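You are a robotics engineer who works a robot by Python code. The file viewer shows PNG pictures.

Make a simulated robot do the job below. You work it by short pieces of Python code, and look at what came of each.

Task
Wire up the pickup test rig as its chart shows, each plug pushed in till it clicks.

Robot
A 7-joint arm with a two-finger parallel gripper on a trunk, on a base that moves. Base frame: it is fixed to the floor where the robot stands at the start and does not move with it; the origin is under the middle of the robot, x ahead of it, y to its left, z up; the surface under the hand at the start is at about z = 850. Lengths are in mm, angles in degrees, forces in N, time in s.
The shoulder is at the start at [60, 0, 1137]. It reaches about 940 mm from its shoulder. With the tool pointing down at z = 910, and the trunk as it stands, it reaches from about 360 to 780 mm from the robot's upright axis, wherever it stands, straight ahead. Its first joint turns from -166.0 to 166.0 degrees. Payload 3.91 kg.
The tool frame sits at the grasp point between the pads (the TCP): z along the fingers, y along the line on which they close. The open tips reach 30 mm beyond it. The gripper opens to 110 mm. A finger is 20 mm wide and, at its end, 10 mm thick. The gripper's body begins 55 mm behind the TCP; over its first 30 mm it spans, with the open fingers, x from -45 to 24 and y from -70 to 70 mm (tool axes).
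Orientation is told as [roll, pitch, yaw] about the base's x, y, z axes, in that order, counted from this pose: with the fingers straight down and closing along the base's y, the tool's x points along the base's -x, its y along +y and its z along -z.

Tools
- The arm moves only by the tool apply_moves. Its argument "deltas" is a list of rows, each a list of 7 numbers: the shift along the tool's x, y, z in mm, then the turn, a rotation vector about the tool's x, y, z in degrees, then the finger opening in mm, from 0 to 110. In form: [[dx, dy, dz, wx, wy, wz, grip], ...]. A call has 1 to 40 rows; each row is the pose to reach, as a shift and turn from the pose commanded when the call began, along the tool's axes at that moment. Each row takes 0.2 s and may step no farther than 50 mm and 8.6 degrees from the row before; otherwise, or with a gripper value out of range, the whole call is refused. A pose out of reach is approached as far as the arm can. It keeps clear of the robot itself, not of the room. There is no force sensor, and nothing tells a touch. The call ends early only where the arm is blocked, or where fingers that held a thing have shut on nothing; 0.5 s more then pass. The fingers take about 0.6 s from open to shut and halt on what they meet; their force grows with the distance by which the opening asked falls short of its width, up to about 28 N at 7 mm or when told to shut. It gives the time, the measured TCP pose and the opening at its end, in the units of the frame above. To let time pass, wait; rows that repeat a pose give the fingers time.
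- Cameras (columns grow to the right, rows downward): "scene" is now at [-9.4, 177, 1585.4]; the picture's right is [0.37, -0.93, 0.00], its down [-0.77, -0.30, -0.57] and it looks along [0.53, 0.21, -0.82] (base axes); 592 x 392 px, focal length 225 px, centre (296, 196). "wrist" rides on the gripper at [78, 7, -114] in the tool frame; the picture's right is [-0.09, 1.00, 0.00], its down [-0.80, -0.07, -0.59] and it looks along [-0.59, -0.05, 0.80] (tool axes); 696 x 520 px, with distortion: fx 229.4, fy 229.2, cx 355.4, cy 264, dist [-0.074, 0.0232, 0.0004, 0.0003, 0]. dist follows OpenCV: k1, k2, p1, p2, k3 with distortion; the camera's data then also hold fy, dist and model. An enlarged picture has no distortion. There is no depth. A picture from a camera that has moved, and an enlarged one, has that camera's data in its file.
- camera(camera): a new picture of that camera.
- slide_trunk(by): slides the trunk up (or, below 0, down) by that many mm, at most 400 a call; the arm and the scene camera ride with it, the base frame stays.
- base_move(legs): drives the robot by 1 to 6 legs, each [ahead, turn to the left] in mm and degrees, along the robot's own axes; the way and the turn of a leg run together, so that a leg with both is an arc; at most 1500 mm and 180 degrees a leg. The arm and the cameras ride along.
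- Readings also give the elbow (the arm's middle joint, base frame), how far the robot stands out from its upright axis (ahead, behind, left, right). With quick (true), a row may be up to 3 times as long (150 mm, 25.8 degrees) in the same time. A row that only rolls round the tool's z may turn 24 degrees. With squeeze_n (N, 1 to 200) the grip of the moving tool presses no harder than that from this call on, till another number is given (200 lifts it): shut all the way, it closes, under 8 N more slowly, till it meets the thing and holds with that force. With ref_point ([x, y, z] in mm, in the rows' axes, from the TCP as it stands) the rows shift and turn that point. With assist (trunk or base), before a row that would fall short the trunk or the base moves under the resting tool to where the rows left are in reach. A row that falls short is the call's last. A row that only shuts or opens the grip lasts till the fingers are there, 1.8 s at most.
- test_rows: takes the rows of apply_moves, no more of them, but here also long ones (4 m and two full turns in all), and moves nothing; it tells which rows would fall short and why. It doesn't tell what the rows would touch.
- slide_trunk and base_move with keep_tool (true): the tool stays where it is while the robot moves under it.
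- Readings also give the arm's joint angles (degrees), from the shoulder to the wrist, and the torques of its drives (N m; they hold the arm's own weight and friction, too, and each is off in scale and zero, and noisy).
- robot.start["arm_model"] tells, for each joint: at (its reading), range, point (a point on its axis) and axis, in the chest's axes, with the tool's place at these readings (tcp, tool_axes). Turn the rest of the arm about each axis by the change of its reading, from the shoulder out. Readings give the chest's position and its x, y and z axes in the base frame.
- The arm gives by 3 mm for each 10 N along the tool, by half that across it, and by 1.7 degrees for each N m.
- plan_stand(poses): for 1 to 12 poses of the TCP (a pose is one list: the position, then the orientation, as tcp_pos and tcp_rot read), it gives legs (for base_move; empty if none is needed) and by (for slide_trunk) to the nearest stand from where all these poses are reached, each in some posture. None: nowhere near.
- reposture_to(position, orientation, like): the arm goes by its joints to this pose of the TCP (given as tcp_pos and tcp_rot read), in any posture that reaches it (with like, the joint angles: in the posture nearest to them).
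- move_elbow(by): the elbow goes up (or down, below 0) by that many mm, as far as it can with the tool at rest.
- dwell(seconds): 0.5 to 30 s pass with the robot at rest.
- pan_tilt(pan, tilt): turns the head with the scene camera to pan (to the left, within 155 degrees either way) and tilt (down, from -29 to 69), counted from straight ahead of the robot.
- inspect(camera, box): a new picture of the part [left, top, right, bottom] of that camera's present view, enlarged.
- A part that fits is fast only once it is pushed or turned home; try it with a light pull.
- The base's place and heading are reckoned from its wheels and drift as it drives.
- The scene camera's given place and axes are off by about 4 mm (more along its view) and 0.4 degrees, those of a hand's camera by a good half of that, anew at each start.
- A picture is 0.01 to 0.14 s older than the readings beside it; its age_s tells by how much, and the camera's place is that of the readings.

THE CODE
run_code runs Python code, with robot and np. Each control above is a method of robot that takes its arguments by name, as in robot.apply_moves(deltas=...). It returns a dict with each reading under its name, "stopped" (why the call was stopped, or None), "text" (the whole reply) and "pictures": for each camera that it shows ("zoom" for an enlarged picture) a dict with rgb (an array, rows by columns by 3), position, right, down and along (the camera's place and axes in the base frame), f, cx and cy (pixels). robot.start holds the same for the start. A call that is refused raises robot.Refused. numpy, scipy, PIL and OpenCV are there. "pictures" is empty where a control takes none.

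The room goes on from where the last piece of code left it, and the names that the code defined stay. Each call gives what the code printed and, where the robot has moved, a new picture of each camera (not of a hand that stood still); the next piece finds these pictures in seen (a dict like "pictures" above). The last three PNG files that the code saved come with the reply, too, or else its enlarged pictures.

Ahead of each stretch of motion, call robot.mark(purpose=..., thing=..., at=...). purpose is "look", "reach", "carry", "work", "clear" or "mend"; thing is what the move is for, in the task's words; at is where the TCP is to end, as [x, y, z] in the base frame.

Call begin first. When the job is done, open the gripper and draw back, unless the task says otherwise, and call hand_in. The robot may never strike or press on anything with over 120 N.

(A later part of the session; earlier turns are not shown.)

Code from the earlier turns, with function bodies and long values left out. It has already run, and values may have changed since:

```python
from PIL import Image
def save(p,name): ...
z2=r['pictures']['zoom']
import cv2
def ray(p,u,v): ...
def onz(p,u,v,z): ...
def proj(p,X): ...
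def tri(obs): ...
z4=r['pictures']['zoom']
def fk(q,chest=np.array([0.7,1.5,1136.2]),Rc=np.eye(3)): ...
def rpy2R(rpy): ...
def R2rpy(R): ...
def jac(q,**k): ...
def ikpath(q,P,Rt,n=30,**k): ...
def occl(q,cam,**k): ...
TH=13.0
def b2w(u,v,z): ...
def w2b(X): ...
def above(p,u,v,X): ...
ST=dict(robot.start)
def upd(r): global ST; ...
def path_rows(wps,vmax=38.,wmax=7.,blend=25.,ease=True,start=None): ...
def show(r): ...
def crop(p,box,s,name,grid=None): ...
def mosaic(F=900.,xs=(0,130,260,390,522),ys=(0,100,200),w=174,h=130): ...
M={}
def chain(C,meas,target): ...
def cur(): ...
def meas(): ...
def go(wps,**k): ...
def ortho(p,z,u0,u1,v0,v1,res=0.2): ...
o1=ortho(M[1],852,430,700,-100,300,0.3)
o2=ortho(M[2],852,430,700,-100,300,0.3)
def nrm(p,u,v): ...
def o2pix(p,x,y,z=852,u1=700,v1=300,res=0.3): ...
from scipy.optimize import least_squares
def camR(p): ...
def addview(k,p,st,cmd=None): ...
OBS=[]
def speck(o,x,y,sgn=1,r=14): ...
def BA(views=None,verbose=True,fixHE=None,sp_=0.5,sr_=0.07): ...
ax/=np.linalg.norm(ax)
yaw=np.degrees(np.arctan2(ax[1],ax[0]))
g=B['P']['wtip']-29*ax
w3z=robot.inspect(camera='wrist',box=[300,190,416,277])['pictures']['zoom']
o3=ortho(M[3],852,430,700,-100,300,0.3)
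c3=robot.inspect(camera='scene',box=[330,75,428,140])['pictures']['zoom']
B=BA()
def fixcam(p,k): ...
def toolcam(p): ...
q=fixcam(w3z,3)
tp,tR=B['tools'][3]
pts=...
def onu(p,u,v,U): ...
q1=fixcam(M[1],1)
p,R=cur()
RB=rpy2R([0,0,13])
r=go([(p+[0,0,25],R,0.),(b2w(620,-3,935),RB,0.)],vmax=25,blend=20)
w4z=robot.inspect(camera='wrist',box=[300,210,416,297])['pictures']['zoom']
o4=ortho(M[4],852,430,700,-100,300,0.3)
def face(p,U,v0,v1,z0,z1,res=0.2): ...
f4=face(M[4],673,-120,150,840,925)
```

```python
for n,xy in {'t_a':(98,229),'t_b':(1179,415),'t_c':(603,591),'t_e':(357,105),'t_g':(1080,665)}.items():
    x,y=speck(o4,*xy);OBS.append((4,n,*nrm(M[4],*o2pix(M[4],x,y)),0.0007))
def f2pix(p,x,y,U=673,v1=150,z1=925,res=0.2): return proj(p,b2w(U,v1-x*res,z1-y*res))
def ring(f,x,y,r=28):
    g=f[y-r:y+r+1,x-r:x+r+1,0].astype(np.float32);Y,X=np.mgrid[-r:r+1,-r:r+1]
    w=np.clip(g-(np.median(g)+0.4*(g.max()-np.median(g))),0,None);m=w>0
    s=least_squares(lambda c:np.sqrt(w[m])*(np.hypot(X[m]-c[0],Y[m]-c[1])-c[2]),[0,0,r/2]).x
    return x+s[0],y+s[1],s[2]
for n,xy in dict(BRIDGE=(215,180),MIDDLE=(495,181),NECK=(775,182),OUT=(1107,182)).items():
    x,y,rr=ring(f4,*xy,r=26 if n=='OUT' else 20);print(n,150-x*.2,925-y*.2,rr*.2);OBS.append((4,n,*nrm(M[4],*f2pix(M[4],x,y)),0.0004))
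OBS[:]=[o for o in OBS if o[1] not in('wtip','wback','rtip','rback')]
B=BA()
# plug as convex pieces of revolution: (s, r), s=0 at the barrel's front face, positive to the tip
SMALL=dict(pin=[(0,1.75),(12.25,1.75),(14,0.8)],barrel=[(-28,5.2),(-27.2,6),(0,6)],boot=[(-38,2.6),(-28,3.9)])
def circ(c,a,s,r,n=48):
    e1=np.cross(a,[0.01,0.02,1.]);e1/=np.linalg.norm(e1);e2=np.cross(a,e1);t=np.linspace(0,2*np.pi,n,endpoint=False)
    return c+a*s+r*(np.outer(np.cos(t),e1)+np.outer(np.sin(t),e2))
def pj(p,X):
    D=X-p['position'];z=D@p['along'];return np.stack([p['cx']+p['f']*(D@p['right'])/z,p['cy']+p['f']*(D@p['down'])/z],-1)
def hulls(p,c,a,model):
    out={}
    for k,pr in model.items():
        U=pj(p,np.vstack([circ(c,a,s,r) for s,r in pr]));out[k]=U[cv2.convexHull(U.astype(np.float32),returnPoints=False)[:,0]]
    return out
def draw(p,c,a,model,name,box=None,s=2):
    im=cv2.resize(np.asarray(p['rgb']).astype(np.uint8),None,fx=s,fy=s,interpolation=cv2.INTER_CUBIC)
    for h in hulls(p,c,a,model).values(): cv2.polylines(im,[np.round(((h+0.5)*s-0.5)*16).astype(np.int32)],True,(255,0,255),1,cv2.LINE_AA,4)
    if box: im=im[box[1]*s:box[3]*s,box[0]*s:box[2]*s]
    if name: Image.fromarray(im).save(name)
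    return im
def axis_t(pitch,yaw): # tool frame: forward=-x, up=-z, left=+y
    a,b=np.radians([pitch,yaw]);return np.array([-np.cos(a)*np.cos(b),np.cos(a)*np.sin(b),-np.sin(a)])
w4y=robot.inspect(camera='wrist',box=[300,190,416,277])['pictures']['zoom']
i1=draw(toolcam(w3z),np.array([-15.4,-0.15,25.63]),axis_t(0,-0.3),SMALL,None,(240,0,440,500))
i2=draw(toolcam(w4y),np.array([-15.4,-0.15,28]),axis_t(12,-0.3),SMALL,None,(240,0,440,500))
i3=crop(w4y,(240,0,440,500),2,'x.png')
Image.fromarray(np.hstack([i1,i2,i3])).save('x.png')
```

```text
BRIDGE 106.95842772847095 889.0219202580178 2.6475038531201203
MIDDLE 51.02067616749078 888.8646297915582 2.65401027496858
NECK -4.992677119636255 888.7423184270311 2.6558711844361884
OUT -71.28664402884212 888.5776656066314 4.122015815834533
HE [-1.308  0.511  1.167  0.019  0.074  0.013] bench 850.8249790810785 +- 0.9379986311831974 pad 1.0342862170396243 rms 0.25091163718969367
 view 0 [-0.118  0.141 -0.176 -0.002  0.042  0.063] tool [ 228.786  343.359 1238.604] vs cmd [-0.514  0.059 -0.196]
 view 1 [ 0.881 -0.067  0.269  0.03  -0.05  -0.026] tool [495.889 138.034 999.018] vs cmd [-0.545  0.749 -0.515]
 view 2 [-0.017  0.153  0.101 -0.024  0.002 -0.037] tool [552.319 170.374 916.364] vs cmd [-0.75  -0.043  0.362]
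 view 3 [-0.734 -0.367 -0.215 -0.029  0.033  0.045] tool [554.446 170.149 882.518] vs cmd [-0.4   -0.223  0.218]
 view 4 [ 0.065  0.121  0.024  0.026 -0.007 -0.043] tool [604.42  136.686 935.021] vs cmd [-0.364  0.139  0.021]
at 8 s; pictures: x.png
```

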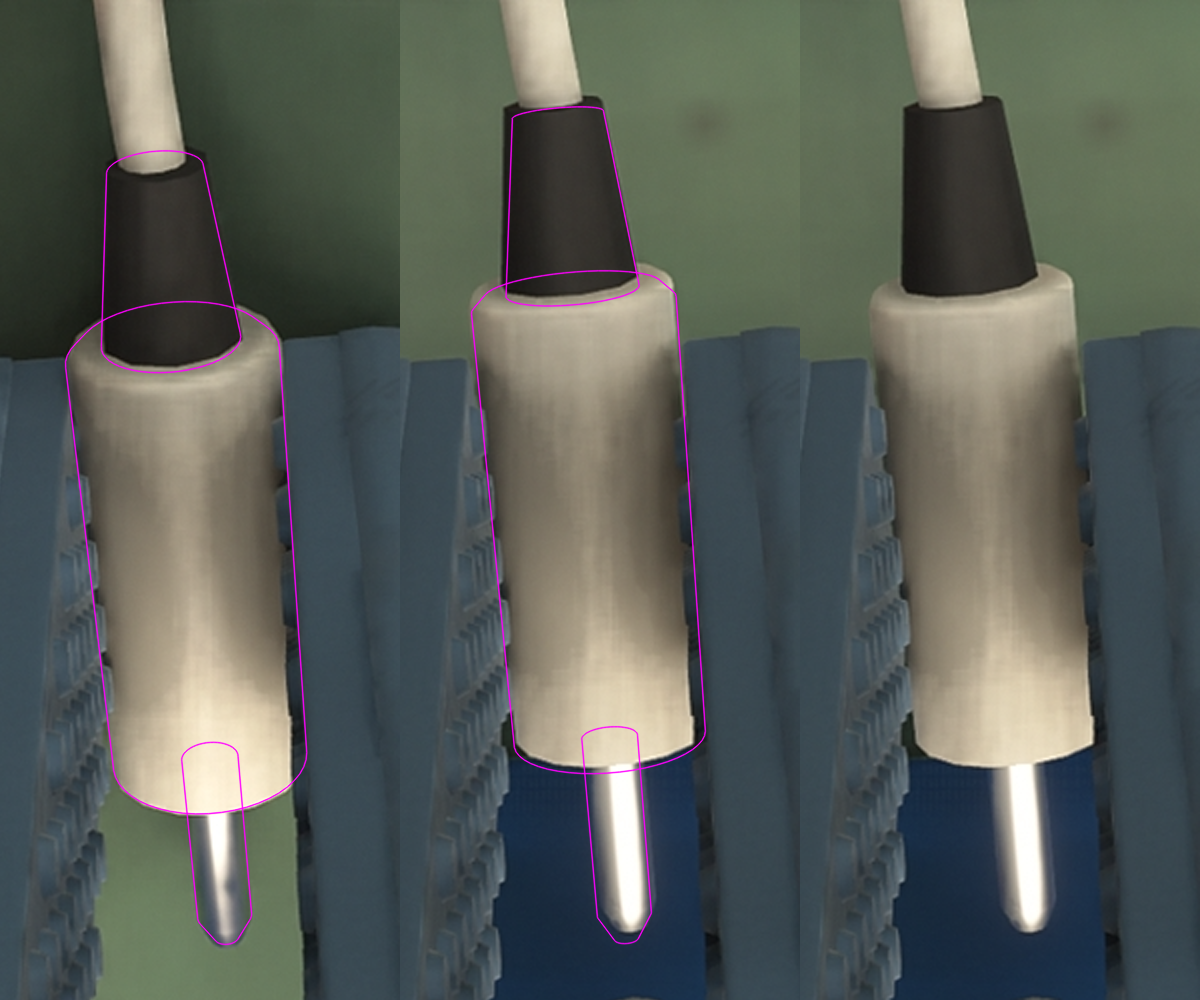

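```python
from scipy.ndimage import map_coordinates
def model_edges(p,c,a,model,use):
    """3D edge points with tangents, for the chosen visible edges"""
    o=p['position'];up=(o-c)-a*((o-c)@a);D=np.linalg.norm(up);up/=D;sd=np.cross(a,up);E=[]
    def arc(s,r,angs,tag):
        for t in np.radians(angs): E.append((c+a*s+r*(np.cos(t)*up+np.sin(t)*sd),-np.sin(t)*up+np.cos(t)*sd,tag))
    def side(p0,p1,fr,tag,sg=(-1,1)):
        k=(p1[1]-p0[1])/(p1[0]-p0[0]);so=(o-c)@a;ct=np.clip((p0[1]+k*(so-p0[0]))/D,-1,1)
        for g in sg:
            n=ct*up+g*np.sqrt(1-ct*ct)*sd;A=c+a*p0[0]+n*p0[1];Bq=c+a*p1[0]+n*p1[1]
            for f in fr: E.append((A+(Bq-A)*f,(Bq-A)/np.linalg.norm(Bq-A),tag))
    pin,bar,bo=model['pin'],model['barrel'],model['boot']
    if 'pin' in use: side(pin[0],pin[1],np.linspace(0.45,0.92,7),'pin')
    if 'tip' in use: arc(*pin[2],[-20,-10,0,10,20],'tip')
    if 'front' in use: arc(*bar[-1],[-58,-50,-42,-34,-26,26,32,38,44],'front')
    if 'rear' in use: side(bar[1],bar[2],np.linspace(0.005,0.06,4),'rear')
    if 'barrel' in use: side(bar[1],bar[2],np.linspace(0.1,0.95,10),'barrel')
    if 'bfront' in use: side(bar[1],bar[2],np.linspace(0.85,0.97,4),'bfront')
    if 'junc' in use: arc(*bo[1],np.linspace(-60,60,11),'junc')
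    if 'boot' in use: side(bo[0],bo[1],np.linspace(0.1,0.65,8),'boot')
    return E
def edgefit(p,x0,model,pose,use=('pin','tip','front','rear','junc','boot'),prior=None,rng=(7,4,3),verbose=True):
    im=cv2.GaussianBlur(np.asarray(p['rgb']).astype(np.float32),(0,0),0.7);x=np.array(x0,float)
    for R_ in rng:
        E=model_edges(p,*pose(x),model,use);X=np.array([e[0] for e in E]);U=pj(p,X);Tn=pj(p,X+0.05*np.array([e[1] for e in E]))-U
        Tn/=np.linalg.norm(Tn,axis=1)[:,None];N=np.stack([-Tn[:,1],Tn[:,0]],1);ts=np.arange(-R_,R_+.01,0.2);Q=[]
        for u,n,t in zip(U,N,Tn):
            pr=0
            for j in (-1,0,1):
                S=u+np.outer(ts,n)+j*t;pr=pr+np.stack([map_coordinates(im[...,ch],[S[:,1],S[:,0]],order=1) for ch in range(3)],1)
            g=np.linalg.norm(np.gradient(pr,axis=0),axis=1);g=np.convolve(g,np.hanning(9),'same');Q.append(u+n*ts[np.argmax(g)])
        Q=np.array(Q)
        def res(x):
            r=((pj(p,np.array([e[0] for e in model_edges(p,*pose(x),model,use)]))-Q)*N).sum(1)/0.4
            return np.r_[r,prior(x)] if prior else r
        s=least_squares(res,x,loss='cauchy',f_scale=1.5);x=s.x
    if verbose:
        print('fit',x,'sd',np.sqrt(np.diag(np.linalg.pinv(s.jac.T@s.jac))))
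        for tg in use: print('  ',tg,np.round(s.fun[:len(E)][[e[2]==tg for e in E]]*0.4,1))
    return x
pose5=lambda x:(x[:3],axis_t(x[3],x[4]))
x3=edgefit(toolcam(w3z),[-15.4,-0.15,25.63,0,-0.3],SMALL,pose5)
x4=edgefit(toolcam(w4y),[-14,0.1,27,14,0.3],SMALL,pose5)
i1=draw(toolcam(w3z),*pose5(x3),SMALL,None,(240,0,440,500));i2=draw(toolcam(w4y),*pose5(x4),SMALL,None,(240,0,440,500))
Image.fromarray(np.hstack([i1,i2])).save('x.png')
```

```text
fit [-14.718  -0.075  24.478   0.63   -0.414] sd [0.155 0.017 0.213 0.209 0.033]
   pin [-0.2 -0.2 -0.4 -0.2 -0.2  0.2 -0.2  1.6 -0.2 -0.   0.6  0.2  0.4  0.6]
   tip [-2.4 -2.4 -2.2 -2.2 -0. ]
   front [-2.6  0.4  0.4  0.2  0.4 -0.  -0.   0.2  0.4]
   rear [ 0.2 -0.  -0.  -0.2  0.3  0.3 -0.1 -0.5]
   junc [-0.2 -0.2  0.4 -0.2 -0.2  0.6 -0.4 -0.2  0.6 -0.2 -0.2]
   boot [ 0.4  0.2 -0.2 -0.2 -0.  -0.2 -1.2 -1.4 -0.5 -0.3 -0.1  0.3  0.3  0.7  0.7 -2.3]
fit [-13.545   0.179  26.328   9.173   0.344] sd [0.148 0.021 0.216 0.245 0.053]
   pin [-0.2 -2.4 -2.4 -0.  -0.2 -0.2 -0.   0.8  0.2  2.6  2.6  2.6  2.8  2.6]
   tip [-0.1  0.2  0.2  0.   0.2]
   front [-2.5  0.  -0.2 -0.2 -0.2 -0.5  0.1  0.1 -0.1]
   rear [-1.1 -1.1 -1.3 -1.5  1.9  0.5  0.7  0.3]
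   junc [ 0.   0.4  0.2 -0.  -0.  -0.  -0.4  0.4 -0.   0.2  0.6]
   boot [ 0.8  0.8  0.6  0.6  0.6  0.7  0.5  0.3 -0.5 -0.3 -0.7 -0.5 -0.5 -0.5 -0.3 -0.3]
at 8 s; pictures: x.png
```

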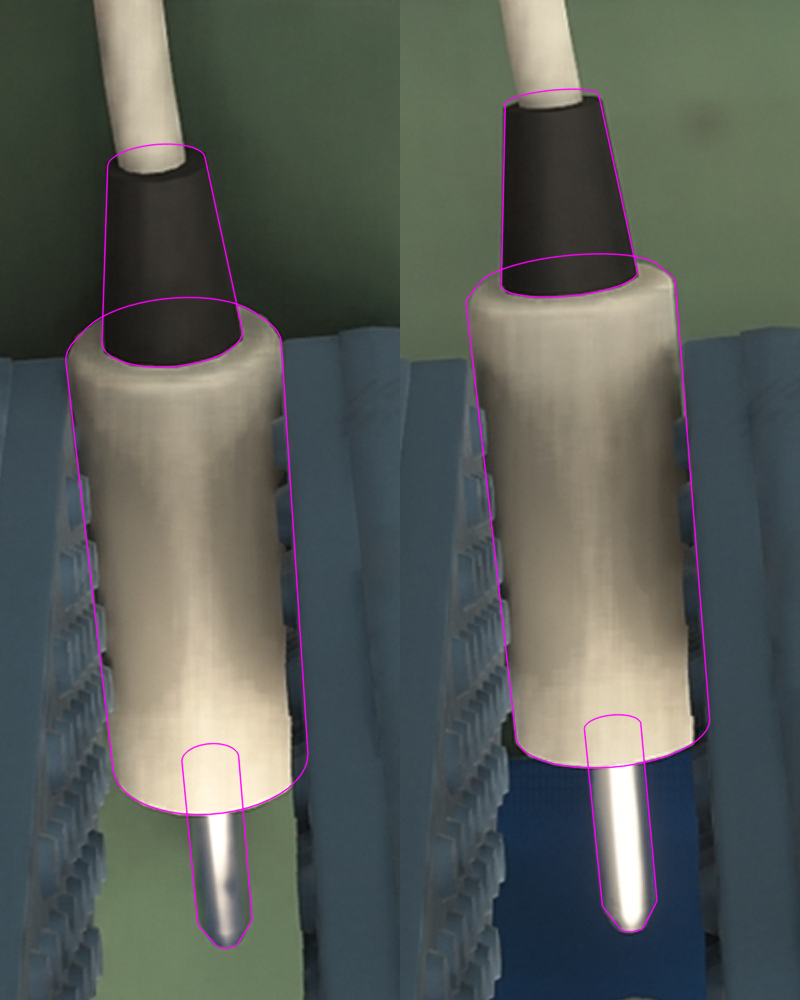

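```python
s4=robot.inspect(camera='scene',box=[320,140,418,205])['pictures']['zoom']
tp,tR=B['tools'][4]
crop(s4,(200,60,420,330),4,'s.png')
w4x=robot.inspect(camera='wrist',box=[300,190,416,277])['pictures']['zoom']
a=np.asarray(w3z['rgb']).astype(np.uint8);b=np.asarray(w4x['rgb']).astype(np.uint8)
g=lambda im:(255*(im/255.)**0.6).astype(np.uint8)
Image.fromarray(np.hstack([cv2.resize(g(i[380:490,290:410]),None,fx=6,fy=6,interpolation=cv2.INTER_CUBIC) for i in (a,b)])).save('t.png')
Image.fromarray(np.hstack([cv2.resize(g(i[30:260,240:420]),None,fx=4,fy=4,interpolation=cv2.INTER_CUBIC) for i in (a,b)])).save('u.png')
print(w3z['f'],w3z['cx'],w3z['cy'],w4x['f'],w4x['cx'],w4x['cy'],w4z['cy'])
```

```text
1346.6 332.5 440.2 1346.6 332.5 440.2 321.3
at 8 s; pictures: s.png, t.png, u.png
```

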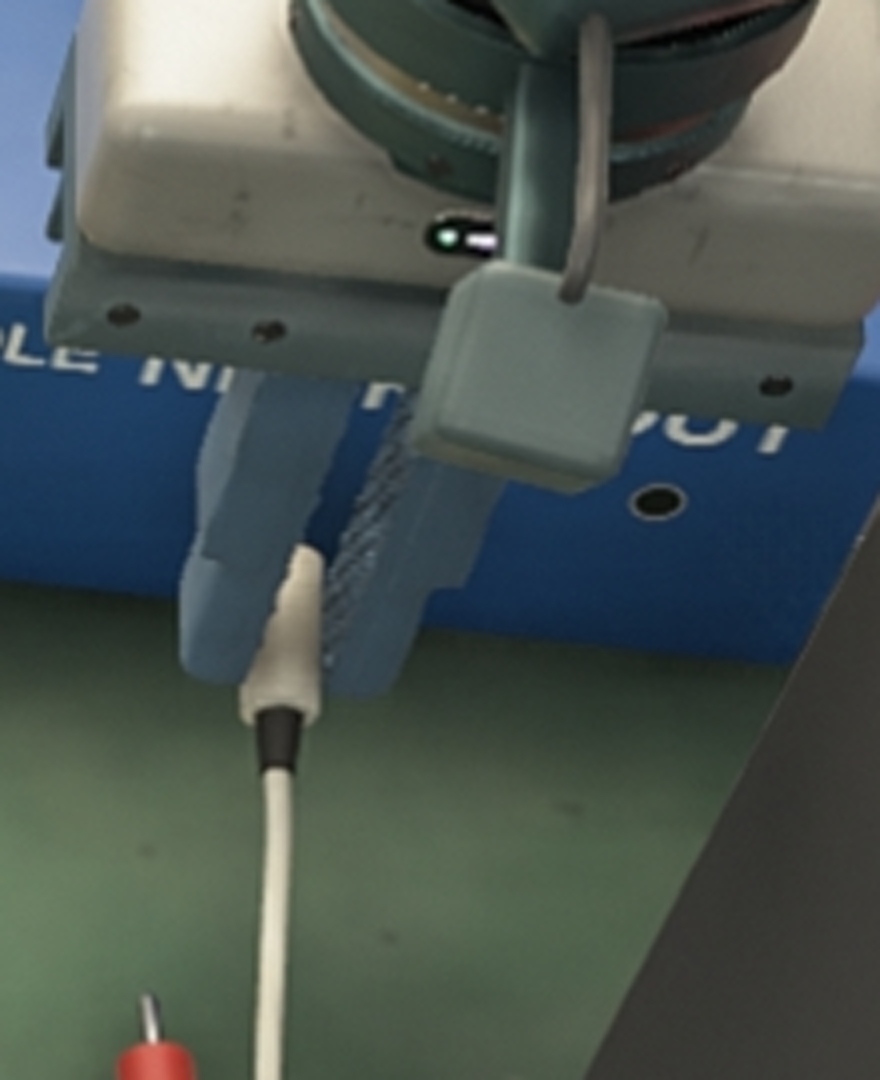

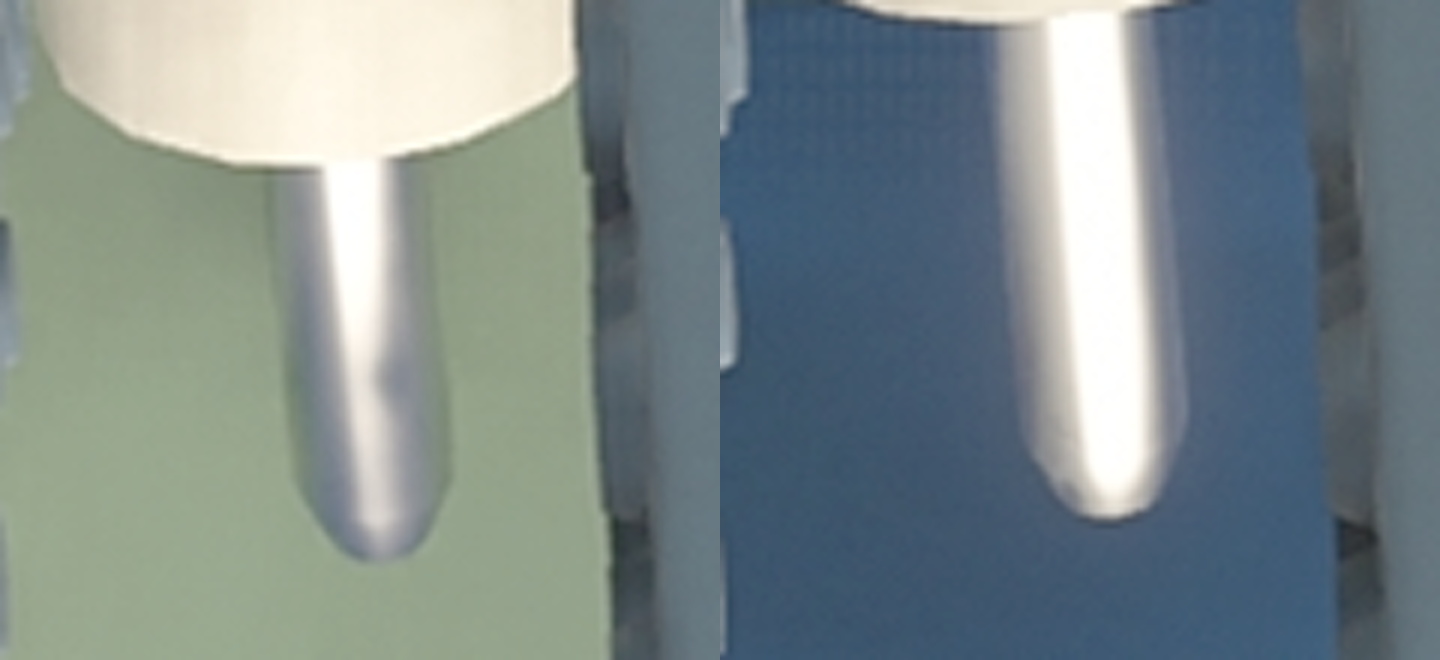

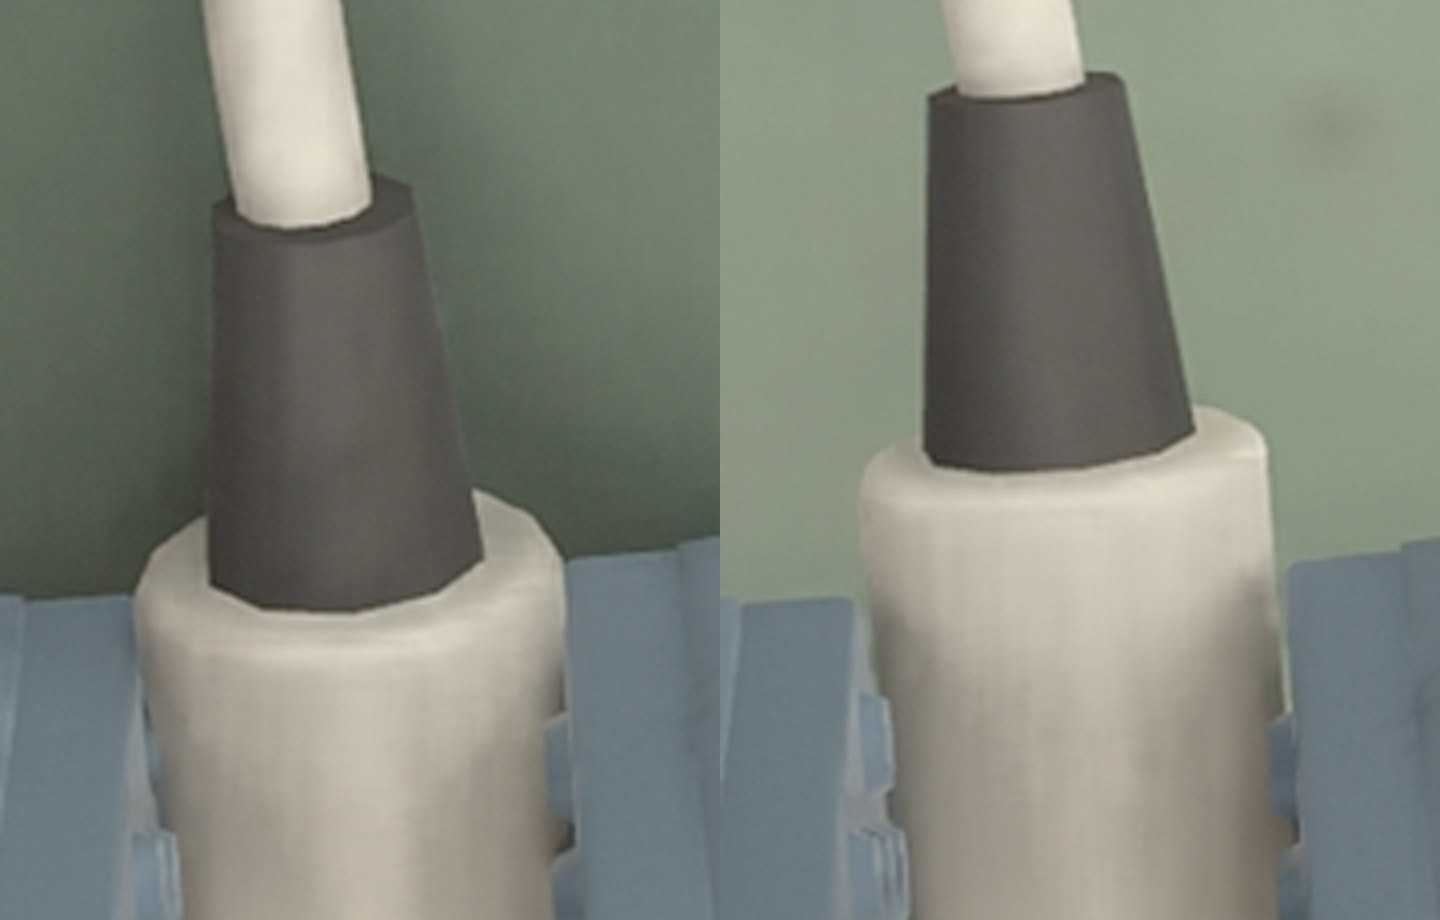

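```python
def toppt(p,c,a,s,r):
    o=p['position'];up=(o-c)-a*((o-c)@a);up/=np.linalg.norm(up);return pj(p,c+a*s+up*r)
K3=np.array([(314.1,86.9),(327.1,182.9),(348.4,406.1),(352.6,473.4)]);K4=np.array([(315.1,54.1),(324.6,147.6),(349.3,382.3),(354.6,466.3)])
rs=[1.8,3.85,5.9,0.8];q=toolcam(w3z)
ss=[least_squares(lambda s:toppt(q,np.array([-15.4,-0.1,25.63]),axis_t(0,-0.4),s[0],r)[1]-k[1],[0]).x[0] for r,k in zip(rs,K3)];print(ss)
def width(p,c,a,s,r): return 2*r*p['f']/((c+a*s-p['position'])@p['along'])
print(width(q,np.array([-15.4,-0.1,25.63]),axis_t(0,0),-27,6),width(q,np.array([-15.4,-0.1,25.63]),axis_t(0,0),-28,3.85))
def kfit(p,K,ss,rs,x0=[-15,0,26,5,0]):
    q=toolcam(p)
    s=least_squares(lambda x:np.ravel([toppt(q,*pose5(x),s_,r)-k for s_,r,k in zip(ss,rs,K)])/0.4,x0)
    c,a=pose5(s.x);print(s.x,'sd',np.sqrt(np.diag(np.linalg.inv(s.jac.T@s.jac))),'res',s.fun*0.4,'tip',c+a*ss[-1]);return s.x
x3=kfit(w3z,K3,ss,rs);x4=kfit(w4x,K4,ss,rs)
print(width(q,*pose5(x4),-27,6),width(q,*pose5(x4),-28,3.85))
q4=fixcam(M[4],4)
for xy in [(700,92.5),(880,92.5),(1250,93.5)]: print('box foot',w2b(onz(q4,*o2pix(M[4],*xy),B['zb'])))
Image.fromarray(g(face(q4,674,-120,150,840,925))).save('f.png')
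```

```text
[np.float64(-38.39919436794196), np.float64(-28.27468173161094), np.float64(0.07370406387120006), np.float64(14.289345652560266)]
107.1977268993645 69.05575611747344
[-15.138  -0.114  25.256  -0.269  -0.047] sd [0.304 0.036 0.442 0.372 0.065] res [ 1.596 -0.109 -1.878  0.107 -1.075  0.163  1.356 -0.162] tip [-29.427  -0.126  25.323]
[-15.165   0.056  28.801   9.965   0.457] sd [0.193 0.032 0.292 0.4   0.069] res [ 0.306 -0.219  0.038  0.296 -1.647 -0.044  1.303 -0.032] tip [-29.239   0.168  26.329]
102.81747911295102 66.16056771083058
box foot [673.429  90.461 850.825]
box foot [673.371  36.491 850.825]
box foot [672.952 -74.437 850.825]
at 8 s; pictures: f.png
```

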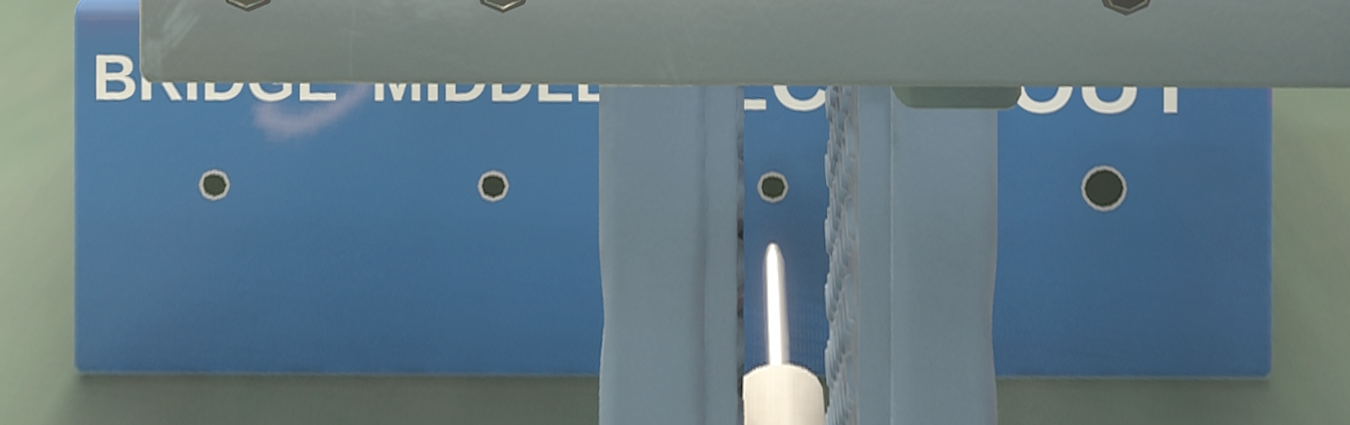

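```python
SOCK=dict(NECK=np.array([673.5,-4.5,888.2]))
c,a=pose5(x4);tip_t=c+a*ss[-1]
Rt=rpy2R([0,9.5,12.6])
tgt=b2w(*(SOCK['NECK']+[-3.5,0,0]))-Rt@tip_t
print(w2b(tgt))
robot.mark(purpose='carry',thing='NECK pickup plug to selector NECK',at=[float(x) for x in tgt])
r=go([(tgt,Rt,0.)],vmax=10,wmax=3)
def look(k,box=[300,200,416,287]):
    M[k]=mosaic();addview(k,M[k],ST,cur())
    z=robot.inspect(camera='wrist',box=box)['pictures']['zoom'];Z[k]=z
    return z
Z={}
z=look(5)
o5=ortho(M[5],852,430,700,-100,300,0.3);Image.fromarray(o5).save('o.png')
f5=face(M[5],673,-120,150,840,925);Image.fromarray(f5).save('f.png')
Image.fromarray(cv2.resize(g(np.asarray(z['rgb'])[:,200:500]),None,fx=2,fy=2,interpolation=cv2.INTER_CUBIC)).save('a.png')
```

```text
[645.507  -4.497 918.993]
t 10.0 stopped None tcp [629.1, 140.1, 918.8] bench [644.492  -5.007 918.8  ] rot [-0.3, 9.3, 12.8] open 10.4
 q [5.7, 59.9, 34.2, 76.7, -32.7, 63.3, 21.7] tau [-0.33, -26.8, 4.79, -5.93, -0.02, 0.3, 0.03] elbow [404.7, -11.2, 1301.5] chest [1.0, 1.6, 1135.9]
 err [-0.875 -0.725 -0.193]
at 10 s; pictures: scene, wrist, o.png, f.png, a.png
```

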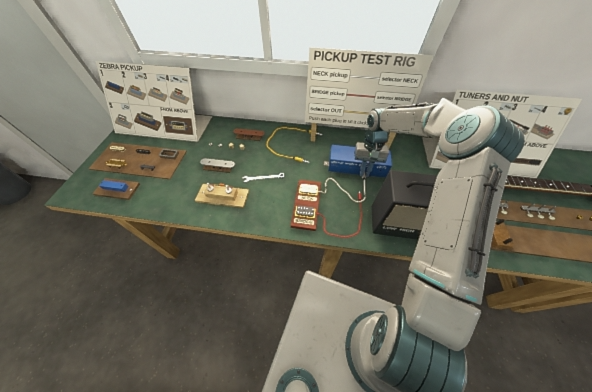

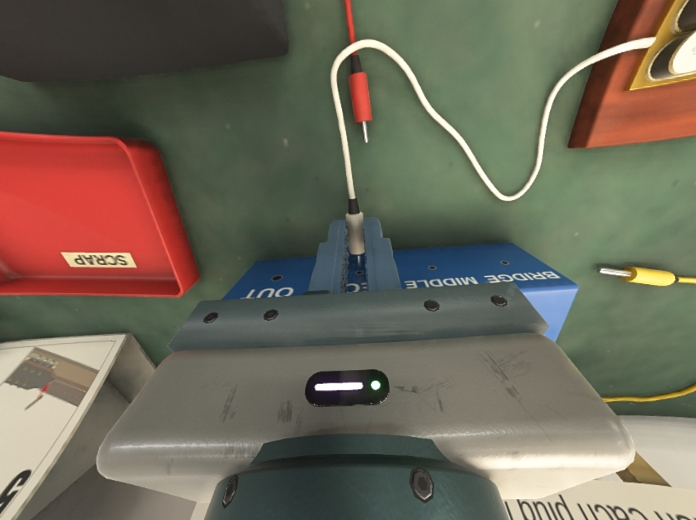

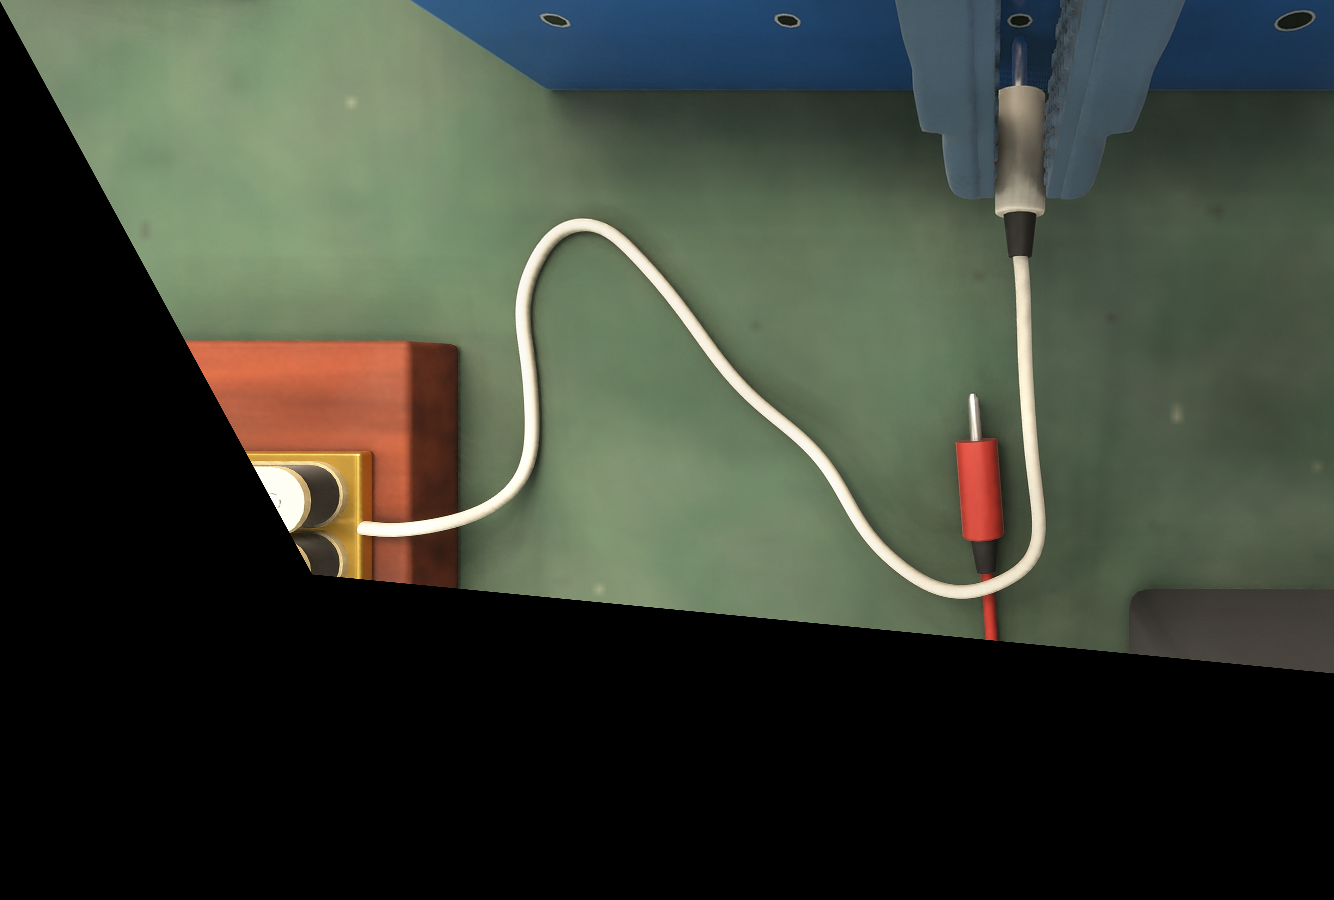

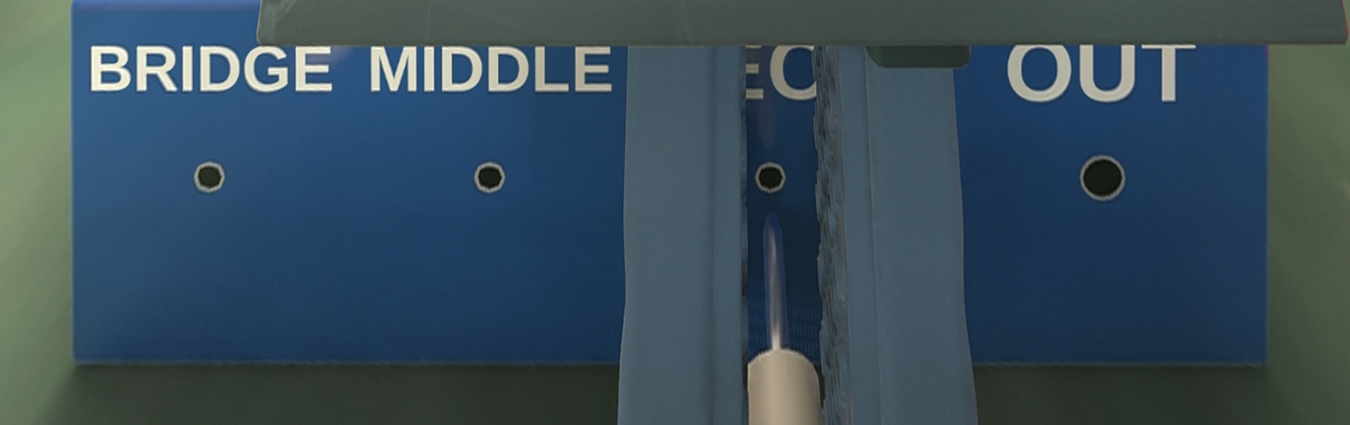

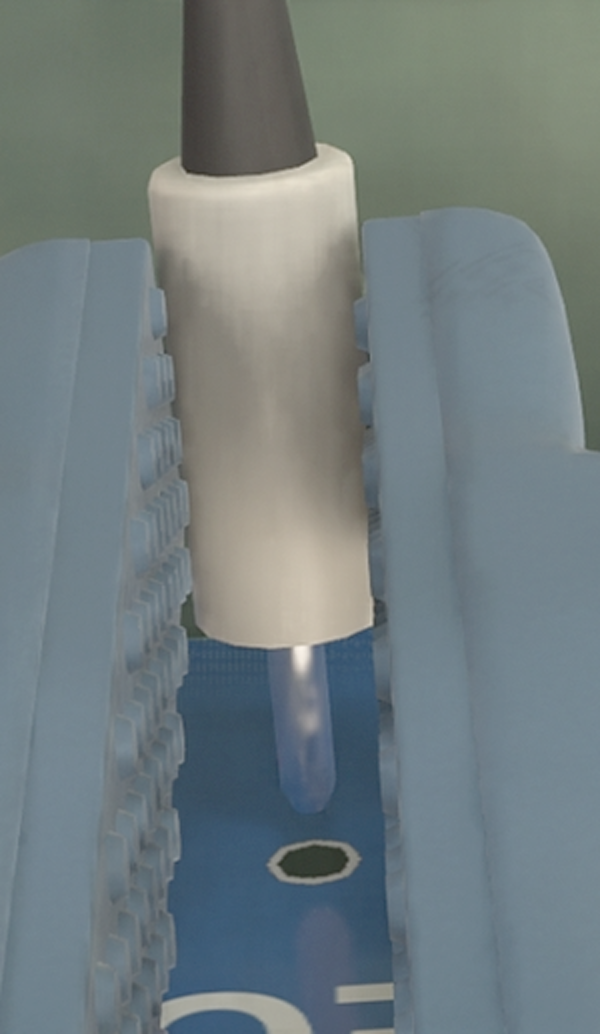

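```python
for n,xy in {'t_b':(1176,413),'t_c':(599,589),'t_e':(351,102),'t_h':(1317,466)}.items():
    x,y=speck(o5,*xy);OBS.append((5,n,*nrm(M[5],*o2pix(M[5],x,y)),0.0007))
for k,o,xy in [(2,o2,(1318,468)),(3,o3,(1318,466)),(4,o4,(1318,468))]:
    x,y=speck(o,*xy);OBS.append((k,'t_h',*nrm(M[k],*o2pix(M[k],x,y)),0.0007))
for n,l in {'t_i':[(2,o2,(1113,320)),(3,o3,(1113,316)),(4,o4,(1113,321)),(5,o5,(1111,318))],'t_j':[(3,o3,(759,324)),(4,o4,(760,328)),(5,o5,(755,325))],'t_k':[(1,o1,(151,236)),(2,o2,(151,231)),(3,o3,(148,227)),(4,o4,(152,232)),(5,o5,(145,230))]}.items():
    for k,o,xy in l:
        x,y=speck(o,*xy,sgn=-1,r=10);OBS.append((k,n,*nrm(M[k],*o2pix(M[k],x,y)),0.001))
for n,xy in dict(BRIDGE=(209,177),MIDDLE=(489,177),NECK=(770,177),OUT=(1103,178)).items():
    x,y,rr=ring(f5,*xy,r=26 if n=='OUT' else 20);OBS.append((5,n,*nrm(M[5],*f2pix(M[5],x,y)),0.0004))
B=BA()
for n in ('BRIDGE','MIDDLE','NECK','OUT'): print(n,w2b(B['P'][n]),B['sd'][n])
tp,tR=B['tools'][5];print('tip',w2b(tp+tR@tip_t),'axis',w2b(tR@a))
q5=fixcam(M[5],5)
for xy in [(700,90),(880,90),(1250,90.5)]: print('box foot',w2b(onz(q5,*o2pix(M[5],*xy),B['zb'])))
```

```text
HE [-1.41   0.435  1.314  0.02   0.086 -0.042] bench 850.7597423731561 +- 0.8677423567494043 pad 0.993669846369251 rms 0.2706841069768309
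 view 0 [-0.133  0.081 -0.158 -0.014  0.041  0.059] tool [ 228.772  343.299 1238.622] vs cmd [-0.528 -0.001 -0.178]
 view 1 [ 0.94   0.024  0.36   0.03  -0.054 -0.014] tool [495.948 138.126 999.109] vs cmd [-0.487  0.84  -0.424]
 view 2 [-0.004  0.323  0.203 -0.032 -0.001 -0.023] tool [552.332 170.544 916.467] vs cmd [-0.737  0.126  0.465]
 view 3 [-0.731 -0.201 -0.125 -0.032  0.031  0.054] tool [554.449 170.314 882.608] vs cmd [-0.397 -0.058  0.308]
 view 4 [ 0.077  0.38   0.262 -0.003 -0.042 -0.031] tool [604.432 136.945 935.259] vs cmd [-0.352  0.399  0.259]
 view 5 [-0.036 -0.694 -0.594  0.045  0.045 -0.036] tool [629.054 141.229 919.289] vs cmd [-0.921  0.404  0.296]
BRIDGE [671.983 105.895 890.651] [0.577 0.574 1.016]
MIDDLE [671.997  50.974 890.517] [0.61  0.431 1.032]
NECK [672.06   -4.043 890.352] [0.673 0.346 1.055]
OUT [672.094 -69.201 890.197] [0.773 0.436 1.071]
tip [669.23   -3.95  888.525] axis [1.    0.006 0.009]
box foot [673.225  89.392 850.76 ]
box foot [673.215  35.655 850.76 ]
box foot [673.045 -74.735 850.76 ]
at 10 s; pictures: none, as the robot has not moved
```

```python
p,R=cur()
robot.mark(purpose='work',thing='push NECK pickup plug into selector NECK',at=[float(x) for x in p+b2w(14,0,0.9)])
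r=go([(p+b2w(2,0,0.9),R,0.),(p+b2w(14,0,0.9),R,0.)],vmax=3,blend=1)
def big(z,name='a.png',x0=200,x1=500,y0=0,y1=520,s=2):
    im=cv2.resize(g(np.asarray(z['rgb'])[y0:y1,x0:x1]),None,fx=s,fy=s,interpolation=cv2.INTER_CUBIC)
    if name: Image.fromarray(im).save(name)
    return im
z=look(6)
Image.fromarray(np.hstack([big(Z[5],None),big(z,None)])).save('a.png')
```

```text
t 11.5 stopped None tcp [640.2, 142.1, 920.1] bench [655.757  -5.556 920.1  ] rot [-0.3, 9.7, 12.7] open 10.4
 q [4.7, 61.5, 34.0, 72.7, -32.4, 65.6, 20.5] tau [-0.61, -27.03, 5.13, -7.95, -0.29, -1.01, -0.04] elbow [409.7, -9.1, 1287.2] chest [-0.8, -0.3, 1137.2]
 err [-3.416 -1.875  0.207]
at 12 s; pictures: scene, wrist, a.png
```

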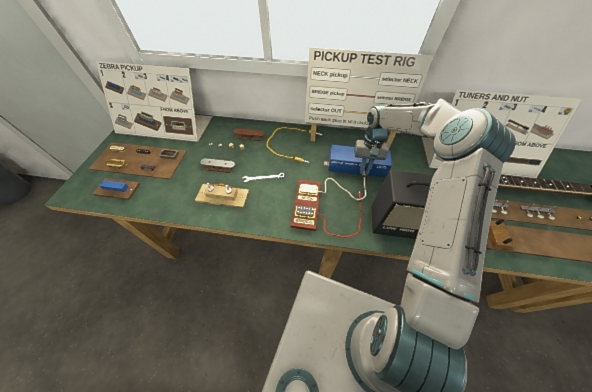

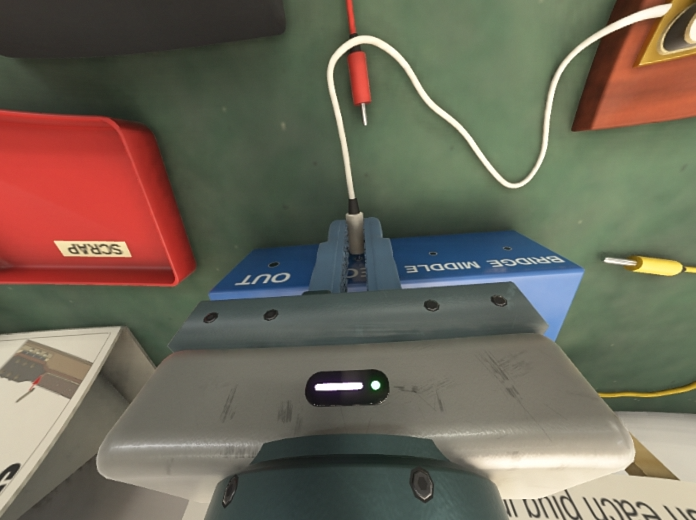

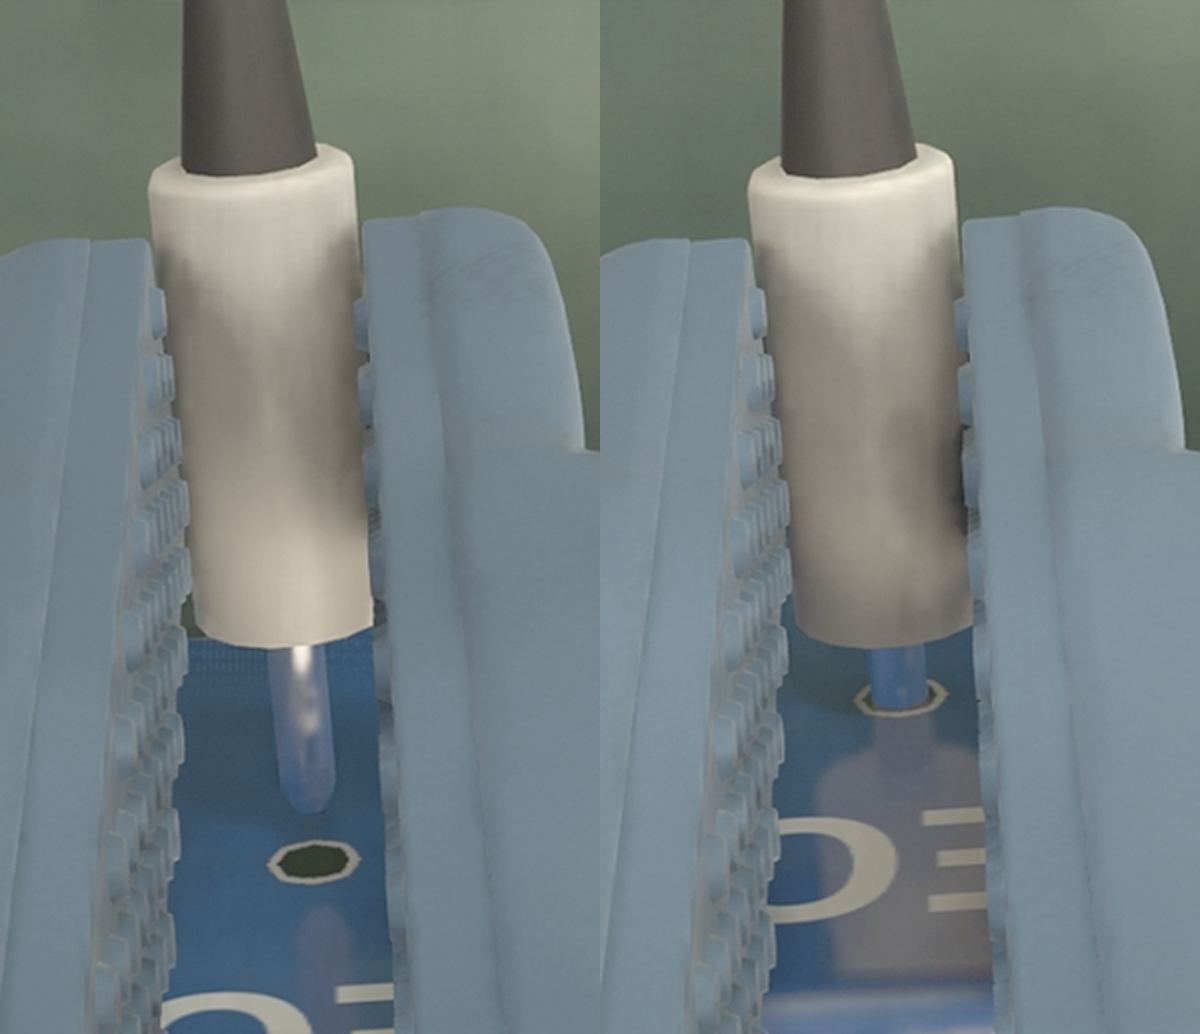

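```python
def force(st,ref):
    q=st['joint angles'];p,R,pts=fk(q);J=jac(q);Jv=J[:3]*180/np.pi/1000;Jw=J[3:]/300*180/np.pi
    rr=R@np.array([-15,0,27.])/1000;Jp=Jv+np.cross(Jw.T,rr).T
    dt=np.array(st['joint torques'])-np.array(ref['joint torques']);w=np.array([0.3,0.2,0.4,0.5,2,2,1])
    F=np.linalg.lstsq(Jp.T*w[:,None],dt*w,rcond=None)[0];return w2b(F)
print('force',force(ST,M[5]['st']))
p,R=cur();piv=c+a*5
R2=rpy2R([0,8.0,12.6]);p2=p+R@piv-R2@piv+b2w(7.5,0,0)
robot.mark(purpose='work',thing='press NECK pickup plug home',at=[float(x) for x in p2])
r=go([(p2,R2,0.)],vmax=3)
print('force',force(ST,M[5]['st']))
z=look(7)
Image.fromarray(np.hstack([big(Z[6],None),big(z,None)])).save('a.png')
```

```text
force [ 5.681  0.674 -1.266]
t 12.8 stopped None tcp [646.3, 143.3, 919.1] bench [661.971  -5.759 919.1  ] rot [0.0, 8.9, 12.9] open 10.4
 q [4.6, 61.8, 33.9, 72.0, -32.5, 65.1, 20.3] tau [-0.2, -29.02, 5.82, -10.23, -0.75, -2.65, 0.04] elbow [410.2, -9.8, 1287.8] chest [-1.7, 0.6, 1135.4]
 err [-3.84  -2.187 -0.385]
force [12.92   0.998 -1.972]
at 13 s; pictures: scene, wrist, a.png
```

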